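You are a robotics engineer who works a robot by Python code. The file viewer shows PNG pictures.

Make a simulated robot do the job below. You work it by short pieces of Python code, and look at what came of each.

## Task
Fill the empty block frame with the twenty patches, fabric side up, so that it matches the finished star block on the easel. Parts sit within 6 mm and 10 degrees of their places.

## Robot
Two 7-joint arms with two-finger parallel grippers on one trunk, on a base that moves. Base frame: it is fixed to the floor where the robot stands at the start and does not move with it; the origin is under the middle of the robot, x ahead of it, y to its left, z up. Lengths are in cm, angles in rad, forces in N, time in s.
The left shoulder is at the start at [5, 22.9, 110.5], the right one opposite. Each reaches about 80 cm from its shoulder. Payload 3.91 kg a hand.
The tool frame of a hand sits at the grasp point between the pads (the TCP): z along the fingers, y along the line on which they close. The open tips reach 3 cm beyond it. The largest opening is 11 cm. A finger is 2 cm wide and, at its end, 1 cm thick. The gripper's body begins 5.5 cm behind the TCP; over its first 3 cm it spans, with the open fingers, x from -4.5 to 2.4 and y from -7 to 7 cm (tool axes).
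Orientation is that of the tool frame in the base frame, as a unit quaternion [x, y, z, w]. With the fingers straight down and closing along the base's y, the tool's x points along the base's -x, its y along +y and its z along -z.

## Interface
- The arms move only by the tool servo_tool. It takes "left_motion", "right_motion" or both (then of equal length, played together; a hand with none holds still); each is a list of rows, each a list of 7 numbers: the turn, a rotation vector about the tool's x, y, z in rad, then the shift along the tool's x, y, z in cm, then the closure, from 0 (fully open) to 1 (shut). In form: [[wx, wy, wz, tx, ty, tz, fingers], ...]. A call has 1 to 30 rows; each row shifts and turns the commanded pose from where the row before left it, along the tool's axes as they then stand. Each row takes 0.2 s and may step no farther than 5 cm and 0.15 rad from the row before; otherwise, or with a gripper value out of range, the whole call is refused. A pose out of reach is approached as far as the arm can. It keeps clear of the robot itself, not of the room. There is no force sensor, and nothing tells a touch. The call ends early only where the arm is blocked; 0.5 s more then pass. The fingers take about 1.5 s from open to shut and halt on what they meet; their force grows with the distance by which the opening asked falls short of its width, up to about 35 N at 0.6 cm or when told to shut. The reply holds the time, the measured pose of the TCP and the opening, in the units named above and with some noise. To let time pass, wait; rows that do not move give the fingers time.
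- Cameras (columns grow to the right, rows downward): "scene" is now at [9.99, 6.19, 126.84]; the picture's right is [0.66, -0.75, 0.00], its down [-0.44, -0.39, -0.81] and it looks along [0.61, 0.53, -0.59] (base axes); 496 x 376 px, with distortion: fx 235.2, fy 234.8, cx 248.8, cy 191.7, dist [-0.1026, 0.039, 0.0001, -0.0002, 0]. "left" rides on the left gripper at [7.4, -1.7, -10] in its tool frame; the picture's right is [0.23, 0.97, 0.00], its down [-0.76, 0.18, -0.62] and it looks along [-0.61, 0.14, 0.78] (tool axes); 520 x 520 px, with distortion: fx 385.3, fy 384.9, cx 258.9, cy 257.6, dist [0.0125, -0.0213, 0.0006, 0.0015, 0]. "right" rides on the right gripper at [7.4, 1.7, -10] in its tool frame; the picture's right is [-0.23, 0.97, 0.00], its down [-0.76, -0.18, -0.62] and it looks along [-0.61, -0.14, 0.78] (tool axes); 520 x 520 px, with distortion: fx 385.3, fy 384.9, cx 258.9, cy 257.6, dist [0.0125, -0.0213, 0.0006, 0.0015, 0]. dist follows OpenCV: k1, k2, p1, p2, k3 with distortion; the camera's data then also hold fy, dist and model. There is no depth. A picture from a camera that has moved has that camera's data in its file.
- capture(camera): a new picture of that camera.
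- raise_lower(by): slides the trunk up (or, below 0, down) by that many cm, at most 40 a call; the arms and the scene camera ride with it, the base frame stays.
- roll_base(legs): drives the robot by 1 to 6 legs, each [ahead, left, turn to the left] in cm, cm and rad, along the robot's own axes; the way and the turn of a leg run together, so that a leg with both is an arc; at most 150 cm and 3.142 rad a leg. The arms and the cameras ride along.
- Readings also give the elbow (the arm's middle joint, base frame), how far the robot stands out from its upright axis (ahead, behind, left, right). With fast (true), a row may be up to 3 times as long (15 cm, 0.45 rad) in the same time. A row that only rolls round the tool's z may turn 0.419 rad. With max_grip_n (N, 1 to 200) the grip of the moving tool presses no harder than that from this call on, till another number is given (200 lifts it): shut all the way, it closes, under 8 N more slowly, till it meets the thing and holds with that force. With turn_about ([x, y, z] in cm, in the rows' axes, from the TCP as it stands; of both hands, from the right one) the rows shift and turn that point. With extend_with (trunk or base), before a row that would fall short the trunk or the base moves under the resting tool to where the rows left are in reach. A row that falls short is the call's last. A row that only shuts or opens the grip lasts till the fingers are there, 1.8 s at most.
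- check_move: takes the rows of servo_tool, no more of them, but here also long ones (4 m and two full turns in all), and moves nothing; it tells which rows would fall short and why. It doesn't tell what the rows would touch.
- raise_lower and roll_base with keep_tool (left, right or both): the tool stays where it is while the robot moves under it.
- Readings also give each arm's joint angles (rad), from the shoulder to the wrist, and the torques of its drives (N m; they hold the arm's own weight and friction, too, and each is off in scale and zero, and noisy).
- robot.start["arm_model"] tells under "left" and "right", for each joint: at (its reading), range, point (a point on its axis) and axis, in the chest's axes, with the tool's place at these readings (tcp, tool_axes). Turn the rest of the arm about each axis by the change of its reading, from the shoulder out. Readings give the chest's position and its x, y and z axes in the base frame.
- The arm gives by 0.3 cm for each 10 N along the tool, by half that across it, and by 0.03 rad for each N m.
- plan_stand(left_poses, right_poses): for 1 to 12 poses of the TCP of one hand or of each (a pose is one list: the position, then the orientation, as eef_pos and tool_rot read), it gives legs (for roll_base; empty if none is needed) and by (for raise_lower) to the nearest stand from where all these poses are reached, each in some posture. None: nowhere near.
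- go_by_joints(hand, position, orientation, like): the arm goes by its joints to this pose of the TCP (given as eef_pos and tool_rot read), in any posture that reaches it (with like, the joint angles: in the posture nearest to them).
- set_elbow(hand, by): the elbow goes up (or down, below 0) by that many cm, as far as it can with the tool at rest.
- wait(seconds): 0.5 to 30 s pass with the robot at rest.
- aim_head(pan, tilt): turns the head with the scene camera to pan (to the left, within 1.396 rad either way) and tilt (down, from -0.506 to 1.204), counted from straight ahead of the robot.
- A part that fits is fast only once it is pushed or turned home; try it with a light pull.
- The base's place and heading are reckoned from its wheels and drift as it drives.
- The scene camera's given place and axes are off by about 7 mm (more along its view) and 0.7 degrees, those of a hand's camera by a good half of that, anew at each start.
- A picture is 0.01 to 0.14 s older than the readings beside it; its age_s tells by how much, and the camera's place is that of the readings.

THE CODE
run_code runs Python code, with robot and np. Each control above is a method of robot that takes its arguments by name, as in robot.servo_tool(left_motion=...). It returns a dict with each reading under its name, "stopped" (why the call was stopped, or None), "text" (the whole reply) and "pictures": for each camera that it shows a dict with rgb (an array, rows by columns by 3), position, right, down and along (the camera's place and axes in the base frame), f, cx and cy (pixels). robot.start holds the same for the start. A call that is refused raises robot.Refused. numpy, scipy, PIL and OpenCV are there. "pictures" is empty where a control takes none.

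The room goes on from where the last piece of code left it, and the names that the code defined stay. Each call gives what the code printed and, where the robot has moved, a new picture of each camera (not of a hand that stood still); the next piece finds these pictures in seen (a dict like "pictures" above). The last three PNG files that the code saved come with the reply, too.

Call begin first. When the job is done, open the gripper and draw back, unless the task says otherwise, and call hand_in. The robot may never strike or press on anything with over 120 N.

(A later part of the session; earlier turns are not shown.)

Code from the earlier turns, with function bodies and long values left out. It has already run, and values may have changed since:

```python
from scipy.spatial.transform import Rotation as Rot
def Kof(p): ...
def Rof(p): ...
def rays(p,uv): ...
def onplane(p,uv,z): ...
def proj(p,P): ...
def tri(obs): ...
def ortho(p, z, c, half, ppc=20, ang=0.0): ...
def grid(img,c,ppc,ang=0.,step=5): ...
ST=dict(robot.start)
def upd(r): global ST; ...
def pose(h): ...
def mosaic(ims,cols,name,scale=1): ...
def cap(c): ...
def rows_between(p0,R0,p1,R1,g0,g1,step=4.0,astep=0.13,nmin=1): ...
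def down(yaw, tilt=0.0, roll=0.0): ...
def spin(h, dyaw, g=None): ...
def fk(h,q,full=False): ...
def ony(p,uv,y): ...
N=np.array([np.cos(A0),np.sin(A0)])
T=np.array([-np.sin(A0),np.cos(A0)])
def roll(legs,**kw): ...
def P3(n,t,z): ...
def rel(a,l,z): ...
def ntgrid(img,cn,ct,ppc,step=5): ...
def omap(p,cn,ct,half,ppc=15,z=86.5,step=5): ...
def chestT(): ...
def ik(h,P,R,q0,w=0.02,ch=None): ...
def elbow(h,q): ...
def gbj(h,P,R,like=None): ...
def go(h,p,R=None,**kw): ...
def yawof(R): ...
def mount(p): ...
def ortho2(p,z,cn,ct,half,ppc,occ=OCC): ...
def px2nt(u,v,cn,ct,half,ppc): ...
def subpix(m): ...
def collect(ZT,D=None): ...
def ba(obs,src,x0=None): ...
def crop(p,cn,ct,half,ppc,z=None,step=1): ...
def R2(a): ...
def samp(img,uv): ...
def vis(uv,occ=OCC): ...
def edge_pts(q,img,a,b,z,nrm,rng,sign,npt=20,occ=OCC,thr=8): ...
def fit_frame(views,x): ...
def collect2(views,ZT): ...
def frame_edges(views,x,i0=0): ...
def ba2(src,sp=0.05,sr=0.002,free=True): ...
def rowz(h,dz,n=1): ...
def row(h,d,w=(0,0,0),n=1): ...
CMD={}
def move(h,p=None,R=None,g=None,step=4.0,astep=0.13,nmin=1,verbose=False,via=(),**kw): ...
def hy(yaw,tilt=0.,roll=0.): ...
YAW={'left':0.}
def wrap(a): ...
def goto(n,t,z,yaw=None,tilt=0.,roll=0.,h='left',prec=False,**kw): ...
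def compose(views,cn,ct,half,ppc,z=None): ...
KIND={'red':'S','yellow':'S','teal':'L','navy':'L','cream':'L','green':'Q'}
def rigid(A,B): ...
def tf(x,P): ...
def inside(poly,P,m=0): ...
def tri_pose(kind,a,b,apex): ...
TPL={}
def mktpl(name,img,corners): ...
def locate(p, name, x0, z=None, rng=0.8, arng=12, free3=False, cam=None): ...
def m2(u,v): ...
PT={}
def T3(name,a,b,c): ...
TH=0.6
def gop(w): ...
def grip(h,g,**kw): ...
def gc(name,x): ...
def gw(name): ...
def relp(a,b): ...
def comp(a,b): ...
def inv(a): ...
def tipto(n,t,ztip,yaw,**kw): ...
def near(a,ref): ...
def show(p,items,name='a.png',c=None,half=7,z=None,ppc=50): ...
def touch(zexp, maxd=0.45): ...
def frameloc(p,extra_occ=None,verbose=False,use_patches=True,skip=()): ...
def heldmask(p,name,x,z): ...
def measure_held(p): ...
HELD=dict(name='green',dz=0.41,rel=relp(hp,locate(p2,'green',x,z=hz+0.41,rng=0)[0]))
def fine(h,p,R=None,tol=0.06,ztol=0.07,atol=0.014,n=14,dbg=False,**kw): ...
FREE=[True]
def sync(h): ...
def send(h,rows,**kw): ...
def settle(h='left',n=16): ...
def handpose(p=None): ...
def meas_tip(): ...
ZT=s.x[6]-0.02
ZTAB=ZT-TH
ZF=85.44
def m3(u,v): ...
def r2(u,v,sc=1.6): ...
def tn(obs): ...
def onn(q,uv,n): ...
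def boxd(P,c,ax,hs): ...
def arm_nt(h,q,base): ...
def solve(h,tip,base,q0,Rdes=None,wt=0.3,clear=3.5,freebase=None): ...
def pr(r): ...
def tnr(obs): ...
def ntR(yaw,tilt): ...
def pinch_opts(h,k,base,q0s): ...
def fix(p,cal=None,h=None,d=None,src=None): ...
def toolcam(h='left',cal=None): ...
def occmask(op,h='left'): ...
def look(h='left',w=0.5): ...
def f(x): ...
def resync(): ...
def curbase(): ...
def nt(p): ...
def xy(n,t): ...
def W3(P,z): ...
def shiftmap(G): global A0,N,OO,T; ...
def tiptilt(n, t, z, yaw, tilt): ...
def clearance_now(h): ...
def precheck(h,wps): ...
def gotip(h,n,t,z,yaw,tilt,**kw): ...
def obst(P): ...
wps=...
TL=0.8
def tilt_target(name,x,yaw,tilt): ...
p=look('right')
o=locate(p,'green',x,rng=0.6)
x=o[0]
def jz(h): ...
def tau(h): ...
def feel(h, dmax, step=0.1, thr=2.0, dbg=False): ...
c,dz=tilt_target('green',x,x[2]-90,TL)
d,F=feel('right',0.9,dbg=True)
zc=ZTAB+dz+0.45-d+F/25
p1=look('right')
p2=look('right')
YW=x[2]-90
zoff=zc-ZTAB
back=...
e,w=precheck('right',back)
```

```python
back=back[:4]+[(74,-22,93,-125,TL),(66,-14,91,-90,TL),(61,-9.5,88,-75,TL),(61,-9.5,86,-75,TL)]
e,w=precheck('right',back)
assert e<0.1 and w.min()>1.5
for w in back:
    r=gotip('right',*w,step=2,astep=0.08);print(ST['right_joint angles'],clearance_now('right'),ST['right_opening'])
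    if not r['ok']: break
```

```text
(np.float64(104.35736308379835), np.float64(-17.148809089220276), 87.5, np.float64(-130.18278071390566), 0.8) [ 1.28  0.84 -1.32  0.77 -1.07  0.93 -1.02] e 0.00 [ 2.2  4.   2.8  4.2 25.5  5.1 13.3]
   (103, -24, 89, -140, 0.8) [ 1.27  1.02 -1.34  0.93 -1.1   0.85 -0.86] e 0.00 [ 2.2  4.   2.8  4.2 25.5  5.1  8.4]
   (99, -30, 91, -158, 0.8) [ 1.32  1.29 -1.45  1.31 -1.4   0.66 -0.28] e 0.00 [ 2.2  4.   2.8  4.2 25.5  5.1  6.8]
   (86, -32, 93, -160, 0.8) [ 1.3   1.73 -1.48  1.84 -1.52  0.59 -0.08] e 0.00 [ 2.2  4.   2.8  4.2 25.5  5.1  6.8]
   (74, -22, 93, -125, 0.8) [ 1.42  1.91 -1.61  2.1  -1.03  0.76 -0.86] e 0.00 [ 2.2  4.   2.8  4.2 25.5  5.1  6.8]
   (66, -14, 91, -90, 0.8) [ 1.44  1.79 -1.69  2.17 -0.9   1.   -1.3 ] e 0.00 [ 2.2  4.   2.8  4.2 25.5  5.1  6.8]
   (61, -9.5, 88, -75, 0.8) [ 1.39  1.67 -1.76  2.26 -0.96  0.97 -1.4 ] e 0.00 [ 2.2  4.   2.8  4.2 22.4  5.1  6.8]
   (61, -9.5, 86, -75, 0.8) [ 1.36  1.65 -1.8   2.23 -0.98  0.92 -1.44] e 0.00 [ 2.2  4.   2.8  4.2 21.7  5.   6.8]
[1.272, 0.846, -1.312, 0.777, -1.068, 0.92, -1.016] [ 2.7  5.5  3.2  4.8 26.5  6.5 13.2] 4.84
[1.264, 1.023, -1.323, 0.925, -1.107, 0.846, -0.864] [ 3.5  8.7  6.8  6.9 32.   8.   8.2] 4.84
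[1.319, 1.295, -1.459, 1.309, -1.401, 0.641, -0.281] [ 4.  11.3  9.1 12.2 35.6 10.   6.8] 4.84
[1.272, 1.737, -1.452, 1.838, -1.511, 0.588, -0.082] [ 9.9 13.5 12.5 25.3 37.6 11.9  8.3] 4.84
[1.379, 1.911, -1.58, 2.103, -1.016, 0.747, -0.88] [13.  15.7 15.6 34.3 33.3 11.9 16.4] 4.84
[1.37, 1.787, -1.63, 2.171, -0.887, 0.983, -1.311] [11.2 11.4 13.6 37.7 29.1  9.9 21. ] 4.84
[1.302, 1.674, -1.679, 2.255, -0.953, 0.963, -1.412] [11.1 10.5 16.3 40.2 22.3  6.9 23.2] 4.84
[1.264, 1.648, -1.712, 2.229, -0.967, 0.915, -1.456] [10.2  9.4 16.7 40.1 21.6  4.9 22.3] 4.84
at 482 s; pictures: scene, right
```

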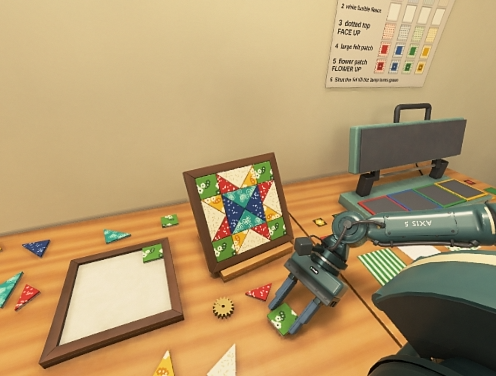

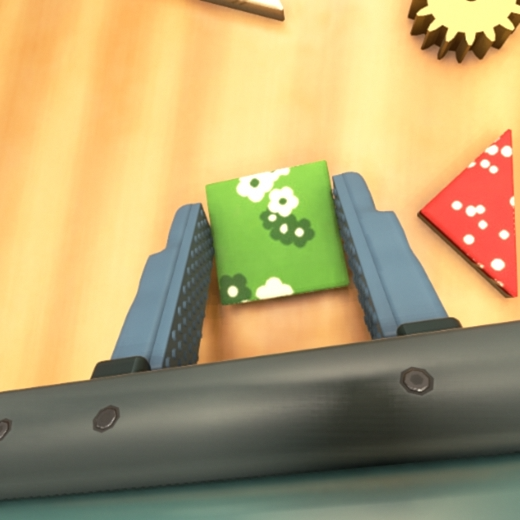

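```python
gotip('right',61,-9.5,ZTAB+dz+zoff+0.45,-75,TL,step=0.6)
d,F=feel('right',0.8,thr=1.5,dbg=True)
move('right',CMD['right'][0]+[0,0,0.1])
grip('right',gop(5.7));p=look('right')
o=locate(p,'green',[61.2,-10.2,15],rng=0.8);print(o);PT['green4'][1]=o[0]
gotip('right',61,-10.5,92,-75,TL,step=2)
gotip('right',62,-32,101,-100,0.1);print(ST['right_joint angles'])
qL=[np.array([1.5,0.5,-1.6,0.7,1.5,-0.9,q7]) for q7 in(-1.5,1.5)]
for k in ['yellow4','navy2','teal2','green3','yellow3']:
  print(k)
  for base in [(30,7.5,-0.15,112)]:
    for r in pinch_opts('left',k,base,qL)[:2]: print(round(r['yaw']),round(r['tl'],2),end=' ');pr(r)
```

```text
d 0.10 F -0.5 z 87.92 cmd 87.81
  d 0.20 F -0.2 z 87.79 cmd 87.71
  d 0.30 F -0.4 z 87.60 cmd 87.61
  d 0.40 F -0.4 z 87.43 cmd 87.51
  d 0.50 F 0.1 z 87.33 cmd 87.41
  d 0.60 F -0.3 z 87.42 cmd 87.31
  d 0.70 F -1.4 z 87.41 cmd 87.21
  d 0.80 F 0.4 z 87.16 cmd 87.11
(array([ 61.1  , -10.206,  15.099]), 0.9928218663534017, np.float64(1.0))
[1.36, 2.005, -1.047, 2.161, -1.223, 1.738, -0.972]
yellow4
171 0.75 q [ 1.28  0.95 -1.43  0.62  1.91 -0.7   2.6 ] base [ 30.     7.5   -0.15 112.  ] err 0.00 tilt 43 dir -9 cost 0.0 clear [47.4 49.  51.9  6.9 17.1  4.4 81.5] camside [ 0.72 -0.12  0.68]
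171 0.9 q [ 1.2   1.03 -1.41  0.77  2.04 -0.5   2.52] base [ 30.     7.5   -0.15 112.  ] err 0.00 tilt 52 dir -9 cost 0.0 clear [47.7 48.9 51.9  9.3 16.9  3.2 81.5] camside [ 0.61 -0.1   0.78]
navy2
-135 0.3 q [ 1.49  0.52 -1.71  0.43  1.47 -1.24 -2.25] base [ 30.     7.5   -0.15 112.  ] err 0.00 tilt 17 dir 45 cost 0.0 clear [31.5 35.4 38.2  4.   9.5  7.4 81.5] camside [0.68 0.67 0.3 ]
45 -0.3 q [ 1.49  0.52 -1.71  0.43  1.47 -1.24  0.89] base [ 30.     7.5   -0.15 112.  ] err 0.00 tilt 17 dir 45 cost 0.0 clear [29.1 31.3 33.3  3.   7.1  8.  78.5] camside [-0.68 -0.67 -0.3 ]
teal2
59 -0.15 q [ 1.52  0.27 -1.77  0.5   1.59 -1.4   1.43] base [ 30.     7.5   -0.15 112.  ] err 0.00 tilt 9 dir 59 cost 0.0 clear [11.7 15.7 15.4  4.2  6.3  8.3 59.6] camside [-0.51 -0.85 -0.15]
-121 0.15 q [ 1.52  0.27 -1.77  0.5   1.58 -1.41 -1.71] base [ 30.     7.5   -0.15 112.  ] err 0.00 tilt 9 dir 59 cost 0.0 clear [15.  19.7 22.1  5.3  5.9  8.  64.6] camside [0.51 0.85 0.15]
green3
-177 0.45 q [ 1.43  0.12 -1.53  0.67  1.18 -1.14 -2.32] base [ 30.     7.5   -0.15 112.  ] err 0.02 tilt 25 dir -3 cost 2.7 clear [ 1.1  6.6  6.2  3.7  4.9  6.5 49.4] camside [0.91 0.05 0.42]
3 -0.45 q [ 1.42  0.12 -1.51  0.68  1.16 -1.14  0.82] base [ 30.     7.5   -0.15 112.  ] err 0.02 tilt 25 dir -3 cost 2.7 clear [ 1.1  8.1  5.9  8.   5.4  7.4 49.6] camside [-0.91 -0.04 -0.42]
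yellow3
at 490 s; pictures: scene, right
```

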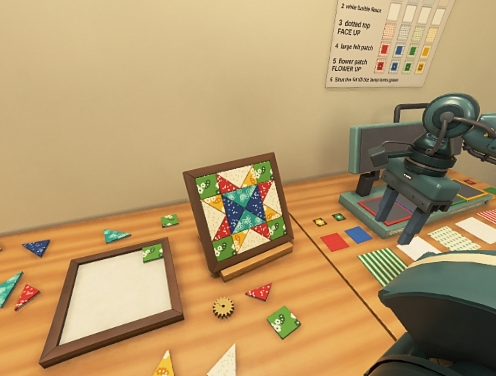

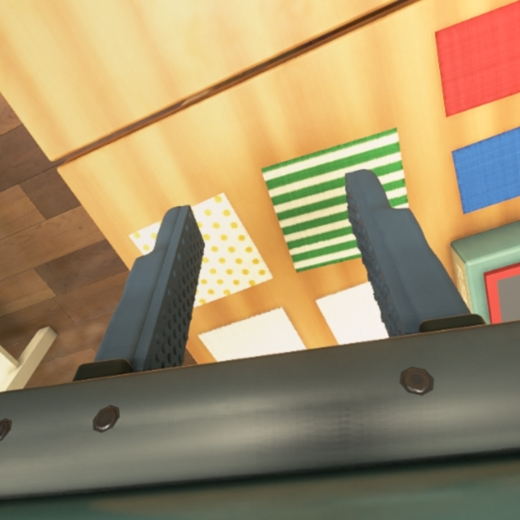

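```python
for base in [(30,7.5,-0.17,112),(30,2,-0.17,112),(26,4,-0.5,112),(23,8,-0.9,112),(23,15,-1.2,112)]:
    print(base)
    for q7 in(-2,1):
        pr(solve('left',np.array([104.3,-2.3,85.2]),base,np.array([1.5,0.3,-1.6,0.6,1.5,-0.9,q7]),clear=3))
```

```text
(30, 7.5, -0.17, 112)
q [ 1.35  0.05 -1.37  0.47  1.58 -0.75 -2.26] base [ 30.     7.5   -0.17 112.  ] err 0.01 tilt 43 dir -49 cost 0.5 clear [ 3.   4.6  6.4  3.   3.2  2.6 43.9] camside [0.86 0.48 0.19]
q [ 1.37 -0.03 -1.33  0.32  1.61 -0.81  1.44] base [ 30.     7.5   -0.17 112.  ] err 0.00 tilt 40 dir -50 cost 0.5 clear [ 3.   4.3  4.   3.2  4.2  3.  42.4] camside [-0.53 -0.81  0.25]
(30, 2, -0.17, 112)
q [ 1.39  0.05 -1.32  0.3   1.66 -0.96 -2.1 ] base [ 30.     2.    -0.17 112.  ] err 0.00 tilt 35 dir -55 cost 0.4 clear [ 3.   4.8  5.9  3.1  5.2  4.3 44.2] camside [ 0.73  0.67 -0.09]
q [ 1.37  0.15 -1.41  0.5   1.67 -0.88  1.29] base [ 30.     2.    -0.17 112.  ] err 0.00 tilt 37 dir -52 cost 0.4 clear [ 2.9  5.3  3.3  2.8  4.8  3.7 42.3] camside [-0.65 -0.75  0.15]
(26, 4, -0.5, 112)
q [ 1.4   0.53 -1.42  0.59  1.68 -1.02 -1.79] base [ 26.    4.   -0.5 112. ] err 0.00 tilt 29 dir -57 cost 0.3 clear [ 3.   5.7  5.7  3.   6.4  5.4 43.9] camside [ 0.66  0.74 -0.15]
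q [ 1.43  0.61 -1.59  0.75  1.78 -0.87  2.63] base [ 26.    4.   -0.5 112. ] err 0.00 tilt 33 dir -54 cost 0.3 clear [ 2.9  5.2  4.6  2.9  7.1  5.8 44.8] camside [ 0.4  -0.74  0.54]
(23, 8, -0.9, 112)
q [ 1.48  1.13 -1.71  0.93  1.83 -0.91 -1.64] base [ 23.    8.   -0.9 112. ] err 0.00 tilt 28 dir -55 cost 0.2 clear [ 2.9  5.8  5.6  2.9  6.6  5.6 43.5] camside [ 0.66  0.74 -0.12]
q [ 1.49  0.97 -1.71  0.61  1.98 -1.14  0.47] base [ 23.    8.   -0.9 112. ] err 0.00 tilt 22 dir -71 cost 0.2 clear [ 2.9 10.4  3.5  3.   9.9  6.6 43. ] camside [-0.99 -0.04 -0.11]
(23, 15, -1.2, 112)
q [ 1.46  1.47 -1.7   1.08  1.76 -0.9  -1.51] base [ 23.   15.   -1.2 112. ] err 0.00 tilt 27 dir -54 cost 0.2 clear [ 2.9  5.9  5.6  2.9  6.8  5.8 43.2] camside [ 0.66  0.75 -0.11]
q [ 1.7   1.31 -2.05  0.8   2.02 -1.08  0.61] base [ 23.   15.   -1.2 112. ] err 0.00 tilt 18 dir -67 cost 0.1 clear [ 2.9 10.6  3.1  3.  10.3  7.2 42.2] camside [-0.99 -0.03 -0.11]
at 490 s; pictures: none, as the robot has not moved
```

```python
r=roll([[0,0,-0.35]]);resync();print(curbase())
def relocalize(views,keys):
    A=[];B=[]
    for p in views:
        for k in keys:
            name,x=PT[k]
            if vis(proj(fix(p),W3(tf(x,TPL[name]['P']),ZT)),p['occ']).mean()<0.9: continue
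            o=locate(p,name,x,rng=1.5,arng=6)
            if o[1]>0.88: A.append(gc(name,x));B.append(gc(name,o[0]));print(k,(B[-1]-A[-1]).round(2),round(o[0][2]-x[2],2),round(o[1],2))
    G=rigid(np.array(A),np.array(B));print('G',G,np.abs(tf(G,np.array(A))-B).max());return G
goto(72,44,103,-10);settle('left',14);v1=look();goto(63,16,103,-120);v2=look()
G=relocalize([v1,v2],['teal1','red3','red4','green2','cream2','yellow2','cream3','red2','cream4','yellow1'])
```

```text
base [25.07, 18.15, 0.233] nt [29.708  7.899] dt 1.60 ['stands out: [38.7, 29.5, 59.8, 57.7]']
(np.float64(29.658220794740636), np.float64(8.101044238659473), np.float64(-0.14552367418424708), np.float64(112.49))
teal1 [-0.33  0.37] 0.09 0.98
red3 [-0.33  0.37] 0.18 0.99
red4 [-0.38  0.17] 0.07 1.0
yellow2 [-0.32  0.12] 0.05 0.99
cream3 [-0.3   0.19] -0.09 0.96
red2 [-0.28 -0.01] 0.56 0.97
G [-0.262  0.009  0.152] 0.2002326432150685
at 508 s; pictures: scene, right, left
```

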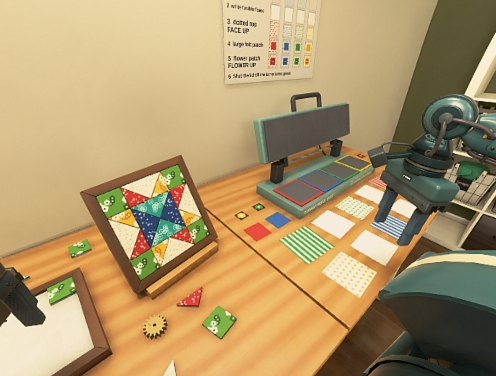

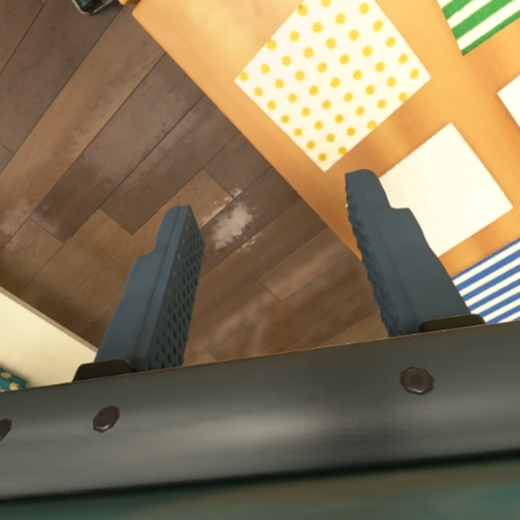

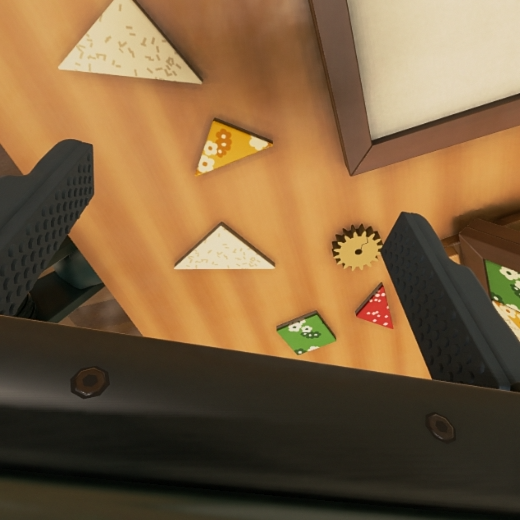

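```python
shiftmap(G);upd(robot.aim_head(pan=0.35,tilt=0.6))
def tilt_target(name,x,yaw,tilt):
    R=ntR(yaw,tilt);g=np.array([[a,0,b] for a in np.linspace(-1,1,41) for b in np.linspace(-2,0,41)])@R.T
    low=g[:,2].min();m=g[:,2]<low+0.5
    return gc(name,x)-g[m,:2].mean(0),-low
def tilt_pick(k,yaw,tilt,h='left',lift=2.0,force=10):
    name,x=PT[k];per=90 if KIND[name]=='Q' else 180
    snap=lambda x:yaw+((x[2]+90-yaw+per/2)%per-per/2)
    c,dz=tilt_target(name,x,snap(x),tilt)
    r=gotip(h,*c,ZTAB+dz+2.0,snap(x),tilt,g=gop(gw(name)+1.4),step=2,astep=0.1);assert r['ok']
    p=look(h);o=locate(p,name,x,rng=0.8,arng=6);print(k,o,clearance_now(h));assert o[1]>0.85;x=o[0];PT[k][1]=x
    c,dz=tilt_target(name,x,snap(x),tilt)
    gotip(h,*c,ZTAB+dz+0.9,snap(x),tilt,step=0.8);gotip(h,*c,ZTAB+dz+0.35,snap(x),tilt,step=0.4)
    d,F=feel(h,0.8);zc=ZTAB+0.35-d+F/25;print('contact %.2f F %.1f'%(zc,F));assert F>2 and abs(zc-ZTAB)<0.3
    gotip(h,*c,zc+dz+0.06,snap(x),tilt)
    grip(h,1.0,max_grip_n=force);upd(robot.wait(seconds=0.5));o1=ST[h+'_opening']
    gotip(h,*c,zc+dz+lift,snap(x),tilt,step=0.8);p=look(h)
    o=locate(p,name,x,z=ZT+lift-0.06,rng=0.5,arng=6);print('held',o1,ST[h+'_opening'],o)
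    HELD.clear();HELD.update(k=k,name=name,tilt=tilt,dzt=dz,rel=relp(np.r_[c,snap(x)],o[0]))
    return p
def tilt_put(n,t,yaw,h='left',zsafe=4.0):
    tilt,dz=HELD['tilt'],HELD['dzt'];P,R=CMD[h];c0=nt(P+R.apply([0,0,3]))
    assert gotip(h,*c0,ZTAB+dz+zsafe,YAW[h],tilt,step=1.5)['ok']
    assert gotip(h,n,t,ZTAB+dz+zsafe,yaw,tilt,step=2.5,astep=0.1)['ok']
    gotip(h,n,t,ZTAB+dz+0.9,yaw,tilt,step=1.2);FREE[0]=False;gotip(h,n,t,ZTAB+dz+0.12,yaw,tilt,step=0.4)
    grip(h,gop(gw(HELD['name'])+1.0));FREE[0]=True
    gotip(h,n,t,ZTAB+dz+3,yaw,tilt,step=1.5);p=look(h)
    o=locate(p,HELD['name'],comp(np.array([n,t,yaw]),HELD['rel']),rng=0.8);print('put',o);PT[HELD['k']][1]=o[0];return p
goto(80,26,97,-121)
wps=[(92,24,92,-121,0.2),(99.5,25,86.5,-121,0.2),(99.5,25,84.3,-121,0.2)]
e,w=precheck('left',wps);assert e<0.1 and w.min()>2
gotip('left',*wps[0])
p=tilt_pick('teal2',-121,0.2)
```

```text
(92, 24, 92, -121, 0.2) [ 1.57  0.56 -1.55  1.22  1.37 -1.65 -1.32] e 0.00 [13.4 21.  19.1 12.9 13.2 15.3 62.8]
   (99.5, 25, 86.5, -121, 0.2) [ 1.49  0.28 -1.57  0.56  1.35 -1.48 -1.67] e 0.00 [13.2 20.  19.1  5.4  7.7  9.8 62.8]
   (99.5, 25, 84.3, -121, 0.2) [ 1.46  0.26 -1.57  0.52  1.34 -1.44 -1.68] e 0.00 [13.2 19.3 19.1  5.4  5.5  7.6 62.8]
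teal2 (array([101.305,  23.553, 148.899]), 0.8640949154521417, np.float64(1.0)) [14.3 20.3 22.2  5.3  7.6  9.7 64. ]
contact 83.90 F 2.3
held 4.76 4.76 (array([101.303,  23.502, 149.158]), 0.7923876261174496, np.float64(0.981516290726817))
at 524 s; pictures: scene, left
```

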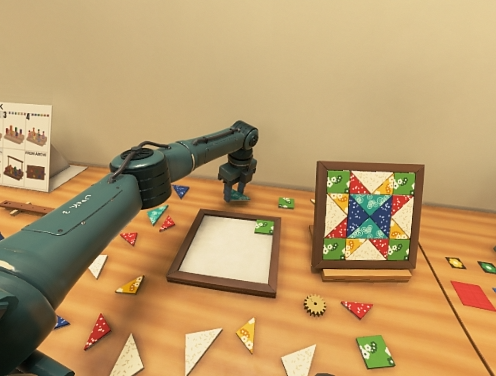

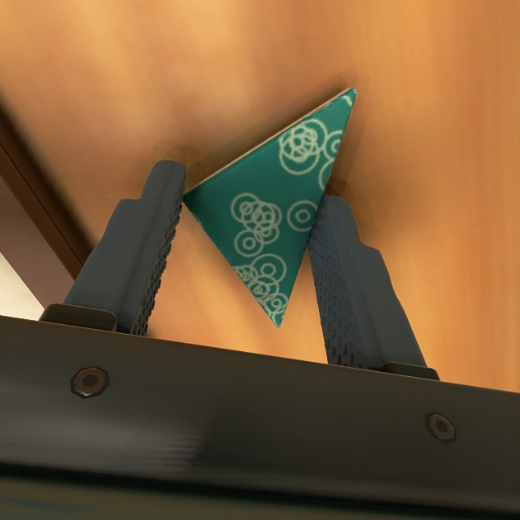

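```python
p=tilt_put(78.5,58,-150)
print(ST['left_joint angles'])
gotip('left',80,40,94,-150,0.2)
for yaw,tl in[(-177,0.6),(-177,0.75)]:
    c,dz=tilt_target('green',PT['green3'][1],yaw,tl)
    wps=[(92,20,94,-177,tl),(*c,89,yaw,tl),(*c,ZTAB+dz,yaw,tl)]
    e,w=precheck('left',wps)
```

```text
put (array([  79.481,   55.727, -239.689]), 0.8281314403251551, np.float64(1.0))
[1.381, 1.567, -1.492, 1.628, 1.426, -1.309, -2.381]
   (92, 20, 94, -177, 0.6) [ 1.52  0.75 -1.52  1.73  0.98 -1.38 -1.91] e 0.00 [10.1 19.3 15.8 16.9 12.6 14.7 60.5]
   (np.float64(103.0455977983462), np.float64(8.438903589948318), 89, -177, 0.6) [ 1.46  0.18 -1.54  0.87  0.97 -1.16 -2.12] e 0.00 [-0.5  9.1  6.3  5.9  7.9  9.7 48.9]
   (np.float64(103.0455977983462), np.float64(8.438903589948318), np.float64(84.62782281094546), -177, 0.6) [ 1.39  0.16 -1.56  0.82  0.94 -1.08 -2.11] e 0.00 [-0.6  5.   5.3  5.9  3.7  5.4 48.9]
   (92, 20, 94, -177, 0.75) [ 1.49  0.78 -1.55  1.84  0.78 -1.35 -1.79] e 0.00 [10.2 18.5 15.8 19.5 11.3 13.5 60.5]
   (np.float64(103.05320393907998), np.float64(8.43930221089309), 89, -177, 0.75) [ 1.43  0.24 -1.57  1.04  0.77 -1.12 -1.94] e 0.00 [-0.5  7.6  5.4  8.4  6.4  8.5 48.9]
   (np.float64(103.05320393907998), np.float64(8.43930221089309), np.float64(84.74481909757375), -177, 0.75) [ 1.36  0.22 -1.59  0.98  0.73 -1.05 -1.91] e 0.00 [-0.5  3.6  4.5  8.4  2.3  4.2 48.9]
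at 534 s; pictures: scene, left
```

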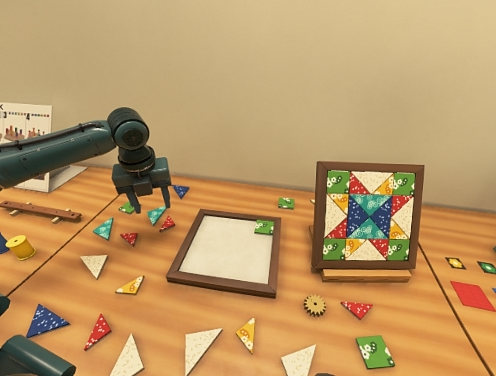

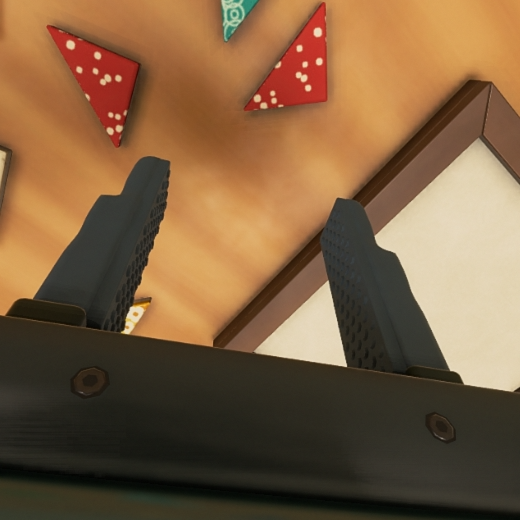

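```python
def edge_tip(c,yaw,tilt):
    o=ntR(yaw,tilt)@[-np.sign(tilt),0,0];return np.array(c)-o[:2],-o[2]
for yaw,tl in[(-215,0.6),(-215,0.75)]:
    c,dz=edge_tip(PT['green3'][1][:2],yaw,tl);c2,_=edge_tip((98.5,22),yaw,tl)
    wps=[(90,26,94,-200,tl),(*c,89,yaw,tl),(*c,ZT+dz,yaw,tl),(*c2,ZT+dz,yaw,tl)]
    e,w=precheck('left',wps)
```

```text
(90, 26, 94, -200, 0.6) [ 1.47  1.06 -1.46  1.85  1.18 -1.12 -2.48] e 0.00 [18.8 27.1 24.5 18.1 12.6 14.7 68.9]
   (np.float64(103.02534320845933), np.float64(7.929017423033297), 89, -215, 0.6) [ 1.55  0.32 -1.74  0.91  1.57 -0.82 -2.98] e 0.11 [ 6.9 10.8  9.6  4.5  7.6  9.7 52.6]
   (np.float64(103.02534320845933), np.float64(7.929017423033297), np.float64(85.22782281094545), -215, 0.6) [ 1.5   0.31 -1.78  0.88  1.57 -0.75 -2.98] e 0.26 [ 6.8  7.9  8.9  4.5  3.8  6.  52.5]
   (np.float64(99.17607535617778), np.float64(21.52660693920651), np.float64(85.22782281094545), -215, 0.6) [ 1.59  0.73 -1.91  1.3   1.57 -0.66 -2.98] e 0.56 [ 6.8  7.9  8.9  4.5  3.8  5.9 52.5]
   (90, 26, 94, -200, 0.75) [ 1.43  1.13 -1.48  1.95  1.01 -0.97 -2.37] e 0.00 [19.4 26.9 25.  20.5 11.3 13.5 69.4]
   (np.float64(102.94863228500304), np.float64(7.982730989900416), 89, -215, 0.75) [ 1.39  0.43 -1.48  1.08  1.24 -0.77 -2.88] e 0.00 [ 7.8 10.1  9.6  6.6  6.3  8.5 53.3]
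   (np.float64(102.94863228500304), np.float64(7.982730989900416), np.float64(85.34481909757375), -215, 0.75) [ 1.33  0.41 -1.5   1.03  1.22 -0.7  -2.89] e 0.00 [ 7.8  7.7  9.   6.6  2.7  4.8 53.3]
   (np.float64(99.09936443272149), np.float64(21.580320506073626), np.float64(85.34481909757375), -215, 0.75) [ 1.34  0.83 -1.57  1.37  1.34 -0.63 -2.98] e 0.00 [ 7.8  7.7  9.   6.6  2.7  4.8 53.3]
at 534 s; pictures: none, as the robot has not moved
```

```python
yaw,tl=-207,0.72
x=PT['green3'][1];c,dz=edge_tip(x[:2],yaw,tl)
wps=[(90,26,94,-200,tl),(*c,88,yaw,tl),(*c,ZT+dz,yaw,tl)]
e,w=precheck('left',wps);assert e<0.1 and w.min()>2.5
for w in wps[:2]: assert gotip('left',*w,step=2.5,astep=0.1)['ok']
p=look();o=locate(p,'green',x);print(o,clearance_now('left'));x=o[0]
o=locate(p,'yellow',PT['yellow3'][1]);print(o)
grip('left',1.0)
c,dz=edge_tip(x[:2],yaw,tl)
gotip('left',*c,ZT+dz+0.9,yaw,tl,step=1.);gotip('left',*c,ZT+dz+0.35,yaw,tl,step=0.4)
d,F=feel('left',0.9,thr=3.5,dbg=True);assert F>3
FREE[0]=False
dv=np.r_[-0.6*N+3*T,0]
move('left',CMD['left'][0]+dv,step=0.4);p=look();print(locate(p,'green',x+[-0.6,3,0],rng=3,arng=12))
```

```text
(90, 26, 94, -200, 0.72) [ 1.44  1.12 -1.47  1.93  1.05 -1.   -2.4 ] e 0.00 [19.3 26.9 24.9 20.  11.6 13.7 69.3]
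   (np.float64(103.01913166186829), np.float64(8.06109782514706), 88, -207, 0.72) [ 1.39  0.39 -1.5   1.07  1.1  -0.83 -2.65] e 0.00 [ 6.3  8.7  8.4  6.6  5.6  7.7 52.2]
   (np.float64(103.01913166186829), np.float64(8.06109782514706), np.float64(85.32256500952188), -207, 0.72) [ 1.34  0.38 -1.51  1.04  1.08 -0.78 -2.64] e 0.00 [ 6.3  6.7  8.1  6.6  3.   5.1 52.2]
(array([102.079,   8.389, -86.957]), 0.9765738360190859, np.float64(1.0)) [ 6.3  8.6  8.4  6.6  5.6  7.7 52.2]
(array([105.059,  -2.744, 169.702]), 0.9828772149523899, np.float64(1.0))
  d 0.10 F -0.1 z 87.85 cmd 87.83
  d 0.20 F -0.5 z 87.84 cmd 87.73
  d 0.30 F 0.3 z 87.71 cmd 87.63
  d 0.40 F 1.5 z 87.71 cmd 87.53
  d 0.50 F 3.3 z 87.70 cmd 87.43
  d 0.60 F 5.8 z 87.69 cmd 87.33
(array([101.596,  10.73 , -87.334]), 0.9891352935179062, np.float64(0.24673008323424495))
at 550 s; pictures: scene, left
```

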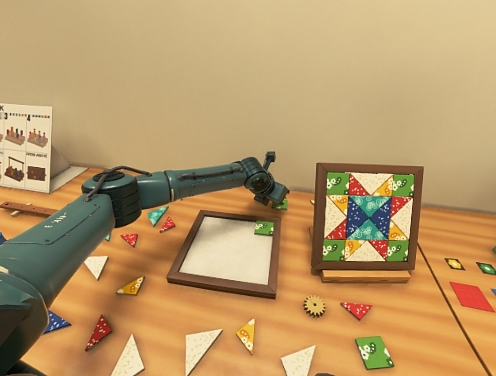

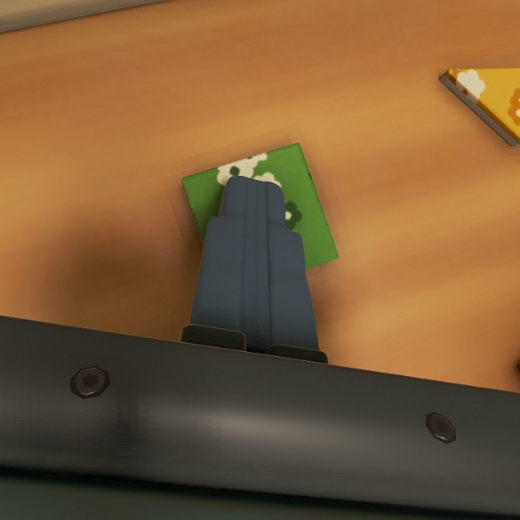

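```python
x=np.array([101.6,10.73,-87.3])
for i in range(3):
    move('left',CMD['left'][0]+np.r_[-0.7*N+3.3*T,0],step=0.4);p=look();o=locate(p,'green',x+[-0.7,3.3,0],rng=0.8,arng=9);print(o,o[0]-x,pose('left')[0]-CMD['left'][0],ST['left_joint angles']);x=o[0]
    if o[1]<0.9: break
move('left',CMD['left'][0]+[0,0,2.5],step=1.);FREE[0]=True;grip('left',gop(6.5));p=look();o=locate(p,'green',x);print(o);PT['green3'][1]=o[0]
```

```text
(array([101.186,  13.287, -86.551]), 0.9879423265599954, np.float64(0.4221165279429251)) [-0.414  2.557  0.749] [-0.076 -0.059  0.324] [1.318, 0.576, -1.508, 1.229, 1.073, -0.754, -2.648]
(array([100.723,  15.904, -86.541]), 0.9921726596717048, np.float64(0.5719381688466112)) [-0.462  2.616  0.009] [0.132 0.012 0.354] [1.307, 0.672, -1.499, 1.299, 1.098, -0.744, -2.684]
(array([ 100.279,   18.288, -100.234]), 0.2895126495852476, np.float64(0.7675386444708681)) [ -0.444   2.385 -13.693] [-0.139 -0.037  0.084] [1.295, 0.764, -1.496, 1.354, 1.129, -0.733, -2.73]
(array([100.021,  17.402, -92.96 ]), 0.9575956205847284, np.float64(0.8246135552913199))
at 561 s; pictures: scene, left
```

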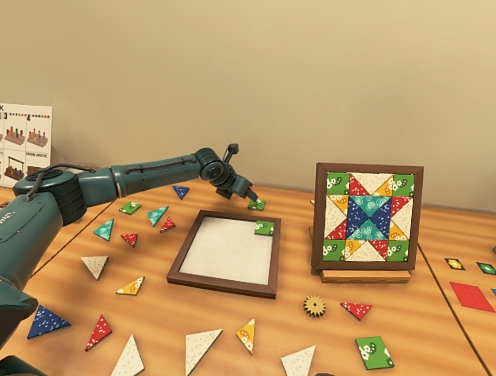

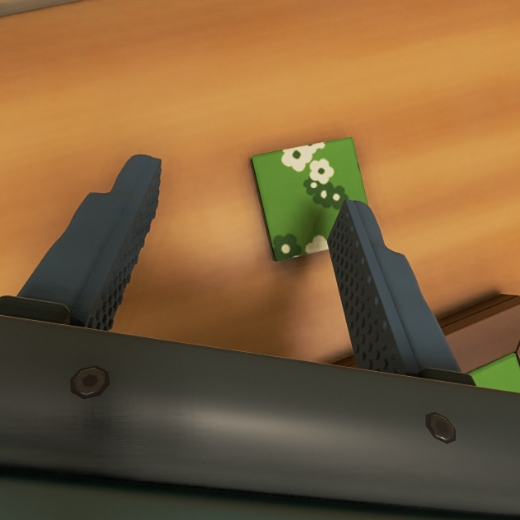

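```python
def tilt_put(n,t,yaw,h='left',zsafe=4.0,zs=None):
    zs=ZTAB if zs is None else zs
    tilt,dz=HELD['tilt'],HELD['dzt'];P,R=CMD[h];c0=nt(P+R.apply([0,0,3]))
    assert gotip(h,*c0,ZTAB+dz+zsafe,YAW[h],tilt,step=1.5)['ok']
    assert gotip(h,n,t,ZTAB+dz+zsafe,yaw,tilt,step=2.5,astep=0.1)['ok']
    gotip(h,n,t,zs+dz+0.9,yaw,tilt,step=1.2);FREE[0]=False;gotip(h,n,t,zs+dz+0.08,yaw,tilt,step=0.4)
    grip(h,gop(gw(HELD['name'])+1.0));FREE[0]=True
    gotip(h,n,t,zs+dz+3,yaw,tilt,step=1.5);p=look(h)
    o=locate(p,HELD['name'],comp(np.array([n,t,yaw]),HELD['rel']),rng=0.8,z=zs+TH);print('put',o);PT[HELD['k']][1]=o[0];return p
c,dz=tilt_target('green',PT['green3'][1],-183,0.45)
e,w=precheck('left',[(*c,86.5,-183,0.45),(*c,ZTAB+dz,-183,0.45),(*c,89,-183,0.45),(80,22,89,-183,0.45),(80,22,86,-183,0.45)]);assert e<0.1 and w.min()>2.5
p=tilt_pick('green3',-183,0.45)
p=tilt_put(80,22,-180,zs=ZF)
```

```text
(np.float64(100.65981412407771), np.float64(17.36868953995793), 86.5, -183, 0.45) [ 1.42  0.45 -1.51  1.06  1.14 -1.17 -2.35] e 0.00 [ 9.5 12.7 13.6  5.5  5.4  7.4 58.5]
   (np.float64(100.65981412407771), np.float64(17.36868953995793), np.float64(84.49814587166165), -183, 0.45) [ 1.39  0.44 -1.52  1.04  1.12 -1.13 -2.35] e 0.00 [ 9.4 11.6 13.3  5.5  4.3  6.4 58.5]
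   (np.float64(100.65981412407771), np.float64(17.36868953995793), 89, -183, 0.45) [ 1.46  0.46 -1.5   1.08  1.16 -1.21 -2.36] e 0.00 [ 9.4 11.6 13.3  5.5  4.3  6.4 58.5]
   (80, 22, 89, -183, 0.45) [ 1.41  0.96 -1.53  2.12  1.01 -1.41 -1.84] e 0.00 [ 9.4 11.6 13.3  5.5  4.3  6.4 58.5]
   (80, 22, 86, -183, 0.45) [ 1.35  0.95 -1.57  2.1   0.94 -1.36 -1.82] e 0.00 [ 9.4 11.6 13.3  5.5  4.3  6.4 58.5]
green3 (array([100.056,  17.551, -93.313]), 0.973212160598206, np.float64(1.0)) [ 9.4 12.7 13.5  5.8  6.2  8.4 58.5]
contact 83.85 F 3.5
held 4.83 4.83 (array([100.035,  17.592, -92.81 ]), 0.9563168099339641, np.float64(0.9848394768133175))
put (array([ 79.259,  22.127, -89.557]), 0.986891779923293, np.float64(1.0))
at 578 s; pictures: scene, left
```

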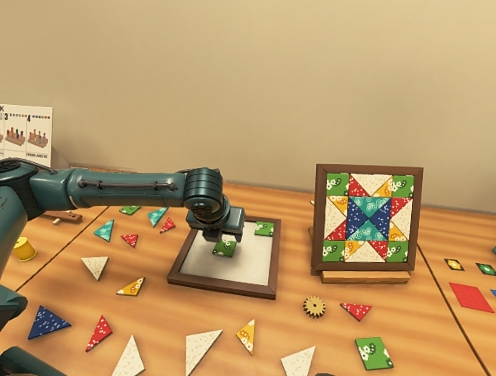

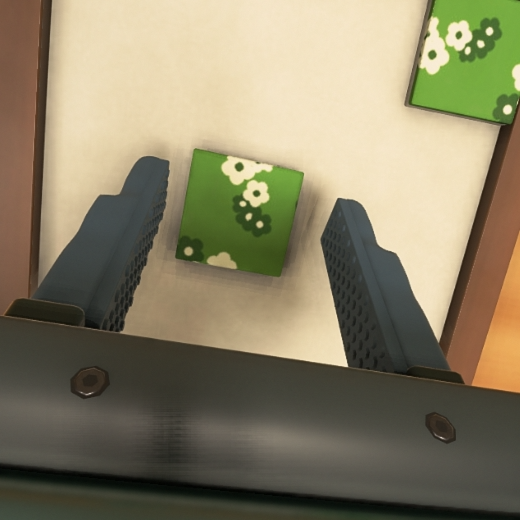

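```python
PT['yellow3'][1]=np.array([105.06,-2.74,169.7]);cy=tf(PT['yellow3'][1],[[1.14,0]])[0]
b=curbase();print(b)
def lowpt(R):
    C=np.array([[a,b_,0] for a in(-1,1) for b_ in(-0.85,0.85)])@R.T;i=np.argsort(C[:,2])
    return (C[i[0]]+C[i[1]])/2 if C[i[1],2]-C[i[0],2]<0.03 else C[i[0]]
def genR(dirz,tl,spin):
    # fingers lean by tl toward dirz; spin turns about the fingers (0: camera on top)
    return ntR(dirz-180,tl)@Rot.from_euler('z',np.radians(spin)).as_matrix()
out=[]
for dirz in(-40,-48,-56):
  for tl in(0.7,0.8,0.9):
    for sp in(0,-30,-60,-90,30,90):
        R=genR(dirz,tl,sp);tip=np.r_[cy,ZT]-lowpt(R)
        r=min([solve('left',tip,b,np.array([1.35,0.2,-1.5,0.7,1.4,-0.75,q7]),Rdes=R,wt=0,clear=3) for q7 in(-2.3,2.3)],key=lambda r:r['cost'])
        out.append((r['cost'],dirz,tl,sp,r))
for o in sorted(out,key=lambda o:o[0])[:10]: print(o[1:4],end=' ');pr(o[4])
```

```text
(np.float64(29.926973183250013), np.float64(7.867399894233587), np.float64(-0.14858428330280007), np.float64(113.38))
(-56, 0.9, -30) q [ 1.28 -0.03 -1.2   0.3   1.78 -0.68  2.79] base [ 29.93   7.87  -0.15 113.38] err 0.00 tilt 52 dir -56 cost 0.1 clear [ 5.2  5.   3.3  2.7  5.5  1.9 45.3] camside [ 0.71 -0.17  0.68]
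(-56, 0.9, 0) q [ 1.31 -0.02 -1.42  0.3   2.02 -0.64  2.24] base [ 29.93   7.87  -0.15 113.38] err 0.01 tilt 52 dir -55 cost 0.1 clear [ 5.5  2.7  3.6  4.3  4.8  3.5 46.1] camside [ 0.35 -0.51  0.78]
(-48, 0.8, 30) q [ 1.35 -0.06 -1.51  0.3   1.83 -0.64  2.07] base [ 29.93   7.87  -0.15 113.38] err 0.01 tilt 46 dir -48 cost 0.1 clear [ 2.8  2.8  3.6  4.3  4.5  2.8 44. ] camside [ 0.03 -0.78  0.63]
(-48, 0.8, 0) q [ 1.32 -0.05 -1.33  0.32  1.63 -0.67  2.61] base [ 29.93   7.87  -0.15 113.38] err 0.00 tilt 46 dir -49 cost 0.1 clear [ 2.8  3.5  2.8  4.7  6.4  4.4 44.5] camside [ 0.47 -0.52  0.72]
(-48, 0.8, -90) q [ 1.31 -0.04 -1.31  0.34  1.6  -0.68 -2.08] base [ 29.93   7.87  -0.15 113.38] err 0.00 tilt 46 dir -49 cost 0.1 clear [ 2.8  2.7  4.9  4.8  4.   2.5 44.2] camside [ 0.75  0.67 -0.  ]
(-48, 0.8, -60) q [ 1.34 -0.06 -1.46  0.3   1.77 -0.64 -2.63] base [ 29.93   7.87  -0.15 113.38] err 0.01 tilt 46 dir -47 cost 0.2 clear [ 2.9  5.2  6.1  2.6  3.8  2.1 43.6] camside [0.87 0.33 0.37]
(-48, 0.9, 0) q [ 1.27  0.06 -1.34  0.53  1.59 -0.56  2.69] base [ 29.93   7.87  -0.15 113.38] err 0.01 tilt 51 dir -49 cost 0.2 clear [ 3.7  2.6  2.5  5.3  5.2  3.6 45.1] camside [ 0.42 -0.46  0.78]
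(-48, 0.9, 30) q [ 1.28  0.04 -1.36  0.49  1.64 -0.56  2.14] base [ 29.93   7.87  -0.15 113.38] err 0.01 tilt 51 dir -48 cost 0.3 clear [ 3.7  2.3  3.4  4.8  3.9  2.  45.1] camside [-0.01 -0.74  0.68]
(-56, 0.9, -90) q [ 1.31 -0.02 -1.45  0.3   2.03 -0.64 -2.46] base [ 29.93   7.87  -0.15 113.38] err 0.01 tilt 51 dir -55 cost 0.3 clear [ 5.4  3.3  6.   3.5  3.   1.5 45.4] camside [0.82 0.57 0.01]
(-56, 0.9, 30) q [ 1.45 -0.07 -2.45  0.3   0.1   0.55 -1.65] base [ 29.93   7.87  -0.15 113.38] err 0.02 tilt 52 dir -54 cost 0.3 clear [ 5.3  3.2  4.1  3.8  3.4  1.8 45.7] camside [-0.11 -0.73  0.68]
at 578 s; pictures: none, as the robot has not moved
```

```python
gotip('left',80,34,97,-180,0);gotip('left',80,34,97,0,0);gotip('left',84,32,97,125,0.3);print(ST['left_joint angles'])
yaw,tl=131,0.86
c,dz=edge_tip(cy+[0.1,0.3],yaw,tl)
wps=[(97,24,92,yaw,tl),(103,12,89,yaw,tl),(c[0],c[1]+4,87.5,yaw,tl),(*c,86.6,yaw,tl),(*c,ZT+dz,yaw,tl)]
e,w=precheck('left',wps)
```

```text
[1.595, 1.166, -1.44, 1.714, 1.682, -1.429, 2.889]
   (97, 24, 92, 131, 0.86) [ 1.29  0.98 -1.37  1.42  1.74 -0.71  2.72] e 0.00 [21.6 27.  26.6 12.4  8.3 10.5 72. ]
   (103, 12, 89, 131, 0.86) [ 1.32  0.55 -1.41  1.04  1.67 -0.66  2.75] e 0.00 [12.3 14.9 15.3  6.4  5.3  7.5 60. ]
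   (np.float64(104.46640854859649), np.float64(1.271433717512938), 87.5, 131, 0.86) [ 1.33  0.21 -1.43  0.7   1.64 -0.62  2.76] e 0.00 [ 6.5  6.   6.5  5.   4.4  6.  49.2]
   (np.float64(104.46640854859649), np.float64(-2.728566282487062), 86.6, 131, 0.86) [ 1.33  0.05 -1.41  0.51  1.66 -0.61  2.69] e 0.00 [ 3.3  4.1  3.2  5.   4.4  5.1 45.2]
   (np.float64(104.46640854859649), np.float64(-2.728566282487062), np.float64(85.42102290044569), 131, 0.86) [ 1.31  0.03 -1.39  0.46  1.68 -0.6   2.64] e 0.00 [ 3.3  3.   2.9  5.   4.4  3.9 45.2]
at 589 s; pictures: scene, left
```

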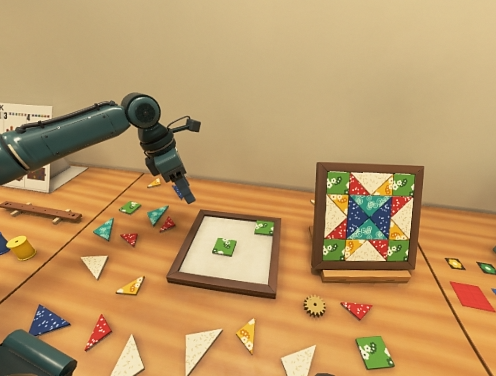

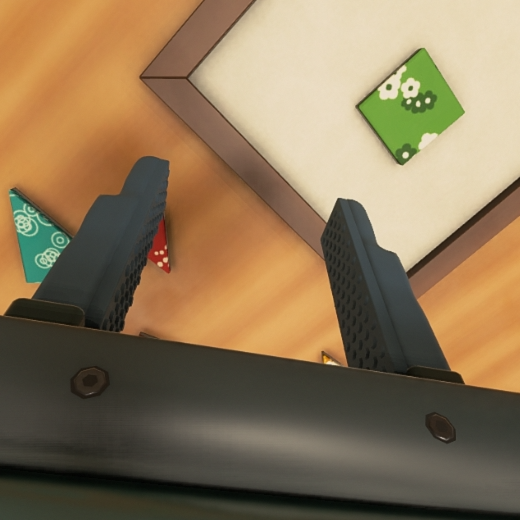

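```python
for w in wps[:3]:
    r=gotip('left',*w,step=2,astep=0.08);print(ST['left_joint angles'],clearance_now('left'));assert r['ok']
p=look();o=locate(p,'yellow',PT['yellow3'][1]);print(o)
```

```text
[1.335, 0.986, -1.433, 1.429, 1.778, -0.675, 2.707] [21.7 27.2 26.8 12.5  8.5 10.6 72.1]
[1.328, 0.562, -1.436, 1.047, 1.682, -0.642, 2.759] [12.3 15.1 15.4  6.5  5.5  7.6 60.1]
[1.349, 0.225, -1.482, 0.723, 1.677, -0.602, 2.775] [ 6.6  6.   6.5  5.   4.8  5.9 49.3]
(array([105.042,  -2.562, 169.676]), 0.9860217084744765, np.float64(0.9507422402159245))
at 595 s; pictures: scene, left
```

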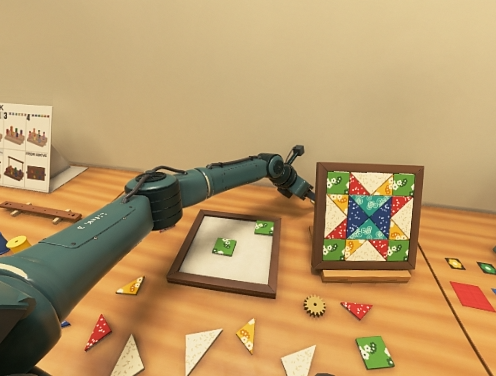

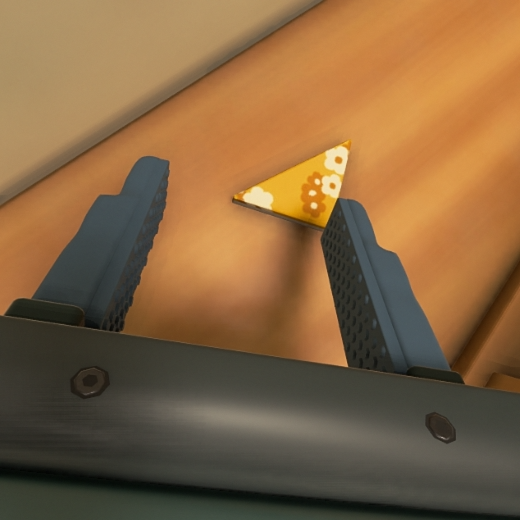

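```python
def stroke(k,d,yaw,tl,dyaw=0,back=0.3,F0=3.0):
    name,x=PT[k];d=np.array(d,float);u=d/np.linalg.norm(d)
    cy=tf(x,[[{'S':1.2,'L':1.8,'Q':0}[KIND[name]],0]])[0]-back*u
    c,dz=edge_tip(cy,yaw,tl)
    assert gotip('left',*c,ZT+dz+1.1,yaw,tl,g=1.0,step=1.2,astep=0.08)['ok'];upd(robot.wait(seconds=0.5))
    gotip('left',*c,ZT+dz+0.25,yaw,tl,step=0.45);print(clearance_now('left'),ST['left_opening'],end=' ')
    dd,F=feel('left',0.8,thr=F0);print('press %.2f %.1f'%(dd,F));assert F>F0
    FREE[0]=False;c2,_=edge_tip(cy+d,yaw+dyaw,tl)
    gotip('left',*c2,ZT+dz+0.25-dd,yaw+dyaw,tl,step=0.7,astep=0.08)
    gotip('left',*c2,ZT+dz+1.8,yaw+dyaw,tl,step=1.);FREE[0]=True
    grip('left',gop(6));p=look();g=np.r_[x[:2]+0.75*d,x[2]+dyaw*0.5];o=locate(p,name,g,rng=1.8,arng=30);print(o,o[0]-x);assert o[1]>0.9;PT[k][1]=o[0]
PT['yellow3'][1]=o[0]
stroke('yellow3',[-0.3,4],yaw,tl,back=0.0)
stroke('yellow3',[-0.5,4.5],yaw,tl)
```

```text
[ 3.6  3.2  2.9  5.1  5.7  4.2 45.2] 2.02 press 0.40 4.4
(array([103.036,  -1.022, 186.31 ]), 0.711504604345812, np.float64(0.7300944669365722)) [-2.006  1.54  16.634]
Traceback (most recent call last):
  File "code72", line 14, in <module>
    stroke('yellow3',[-0.3,4],yaw,tl,back=0.0)
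    ~~~~~~^^^^^^^^^^^^^^^^^^^^^^^^^^^^^^^^^^^^
  File "code72", line 12, in stroke
    grip('left',gop(6));p=look();g=np.r_[x[:2]+0.75*d,x[2]+dyaw*0.5];o=locate(p,name,g,rng=1.8,arng=30);print(o,o[0]-x);assert o[1]>0.9;PT[k][1]=o[0]
                                                                                                                               ^^^^^^^^
AssertionError
at 604 s; pictures: scene, left
```

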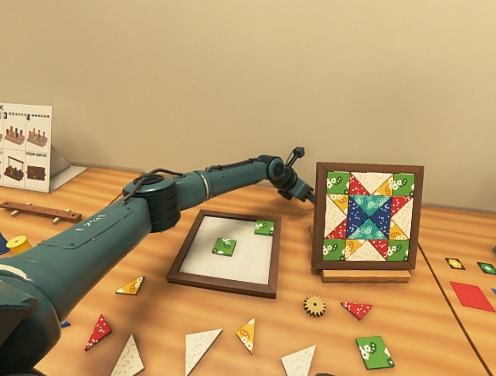

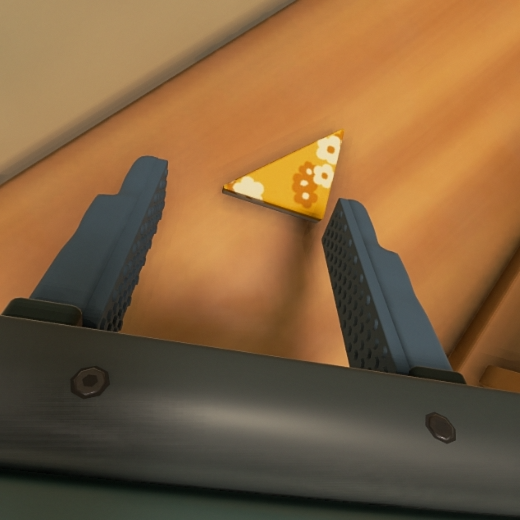

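```python
p=look();o=locate(p,'yellow',PT['yellow3'][1],rng=1.5,arng=15);print(o);PT['yellow3'][1]=o[0]
t0=ST['t'];grip('left',1.0);print(ST['left_opening'],ST['t']-t0)
x=o[0];cy=tf(x,[[1.2,0]])[0];c,dz=edge_tip(cy,yaw,tl)
gotip('left',*c,ZT+dz+1.1,yaw,tl,step=1.2);gotip('left',*c,ZT+dz+0.25,yaw,tl,step=0.45);print(ST['left_opening'])
dd,F=feel('left',0.8,thr=3,dbg=True);pa=look()
FREE[0]=False;move('left',CMD['left'][0]+np.r_[1.5*T,0],step=0.4);pb=look()
mosaic([pa['rgb'][80:330,130:400],pb['rgb'][80:330,130:400]],2,'a.png',2.5)
```

```text
(array([105.154,  -2.528, 169.841]), 0.9853613190600402, np.float64(1.0))
0.01 4.0
0.01
  d 0.10 F -0.0 z 87.68 cmd 87.53
  d 0.20 F 0.4 z 87.51 cmd 87.43
  d 0.30 F 1.9 z 87.51 cmd 87.33
  d 0.40 F 3.4 z 87.50 cmd 87.23
at 614 s; pictures: scene, left, a.png
```

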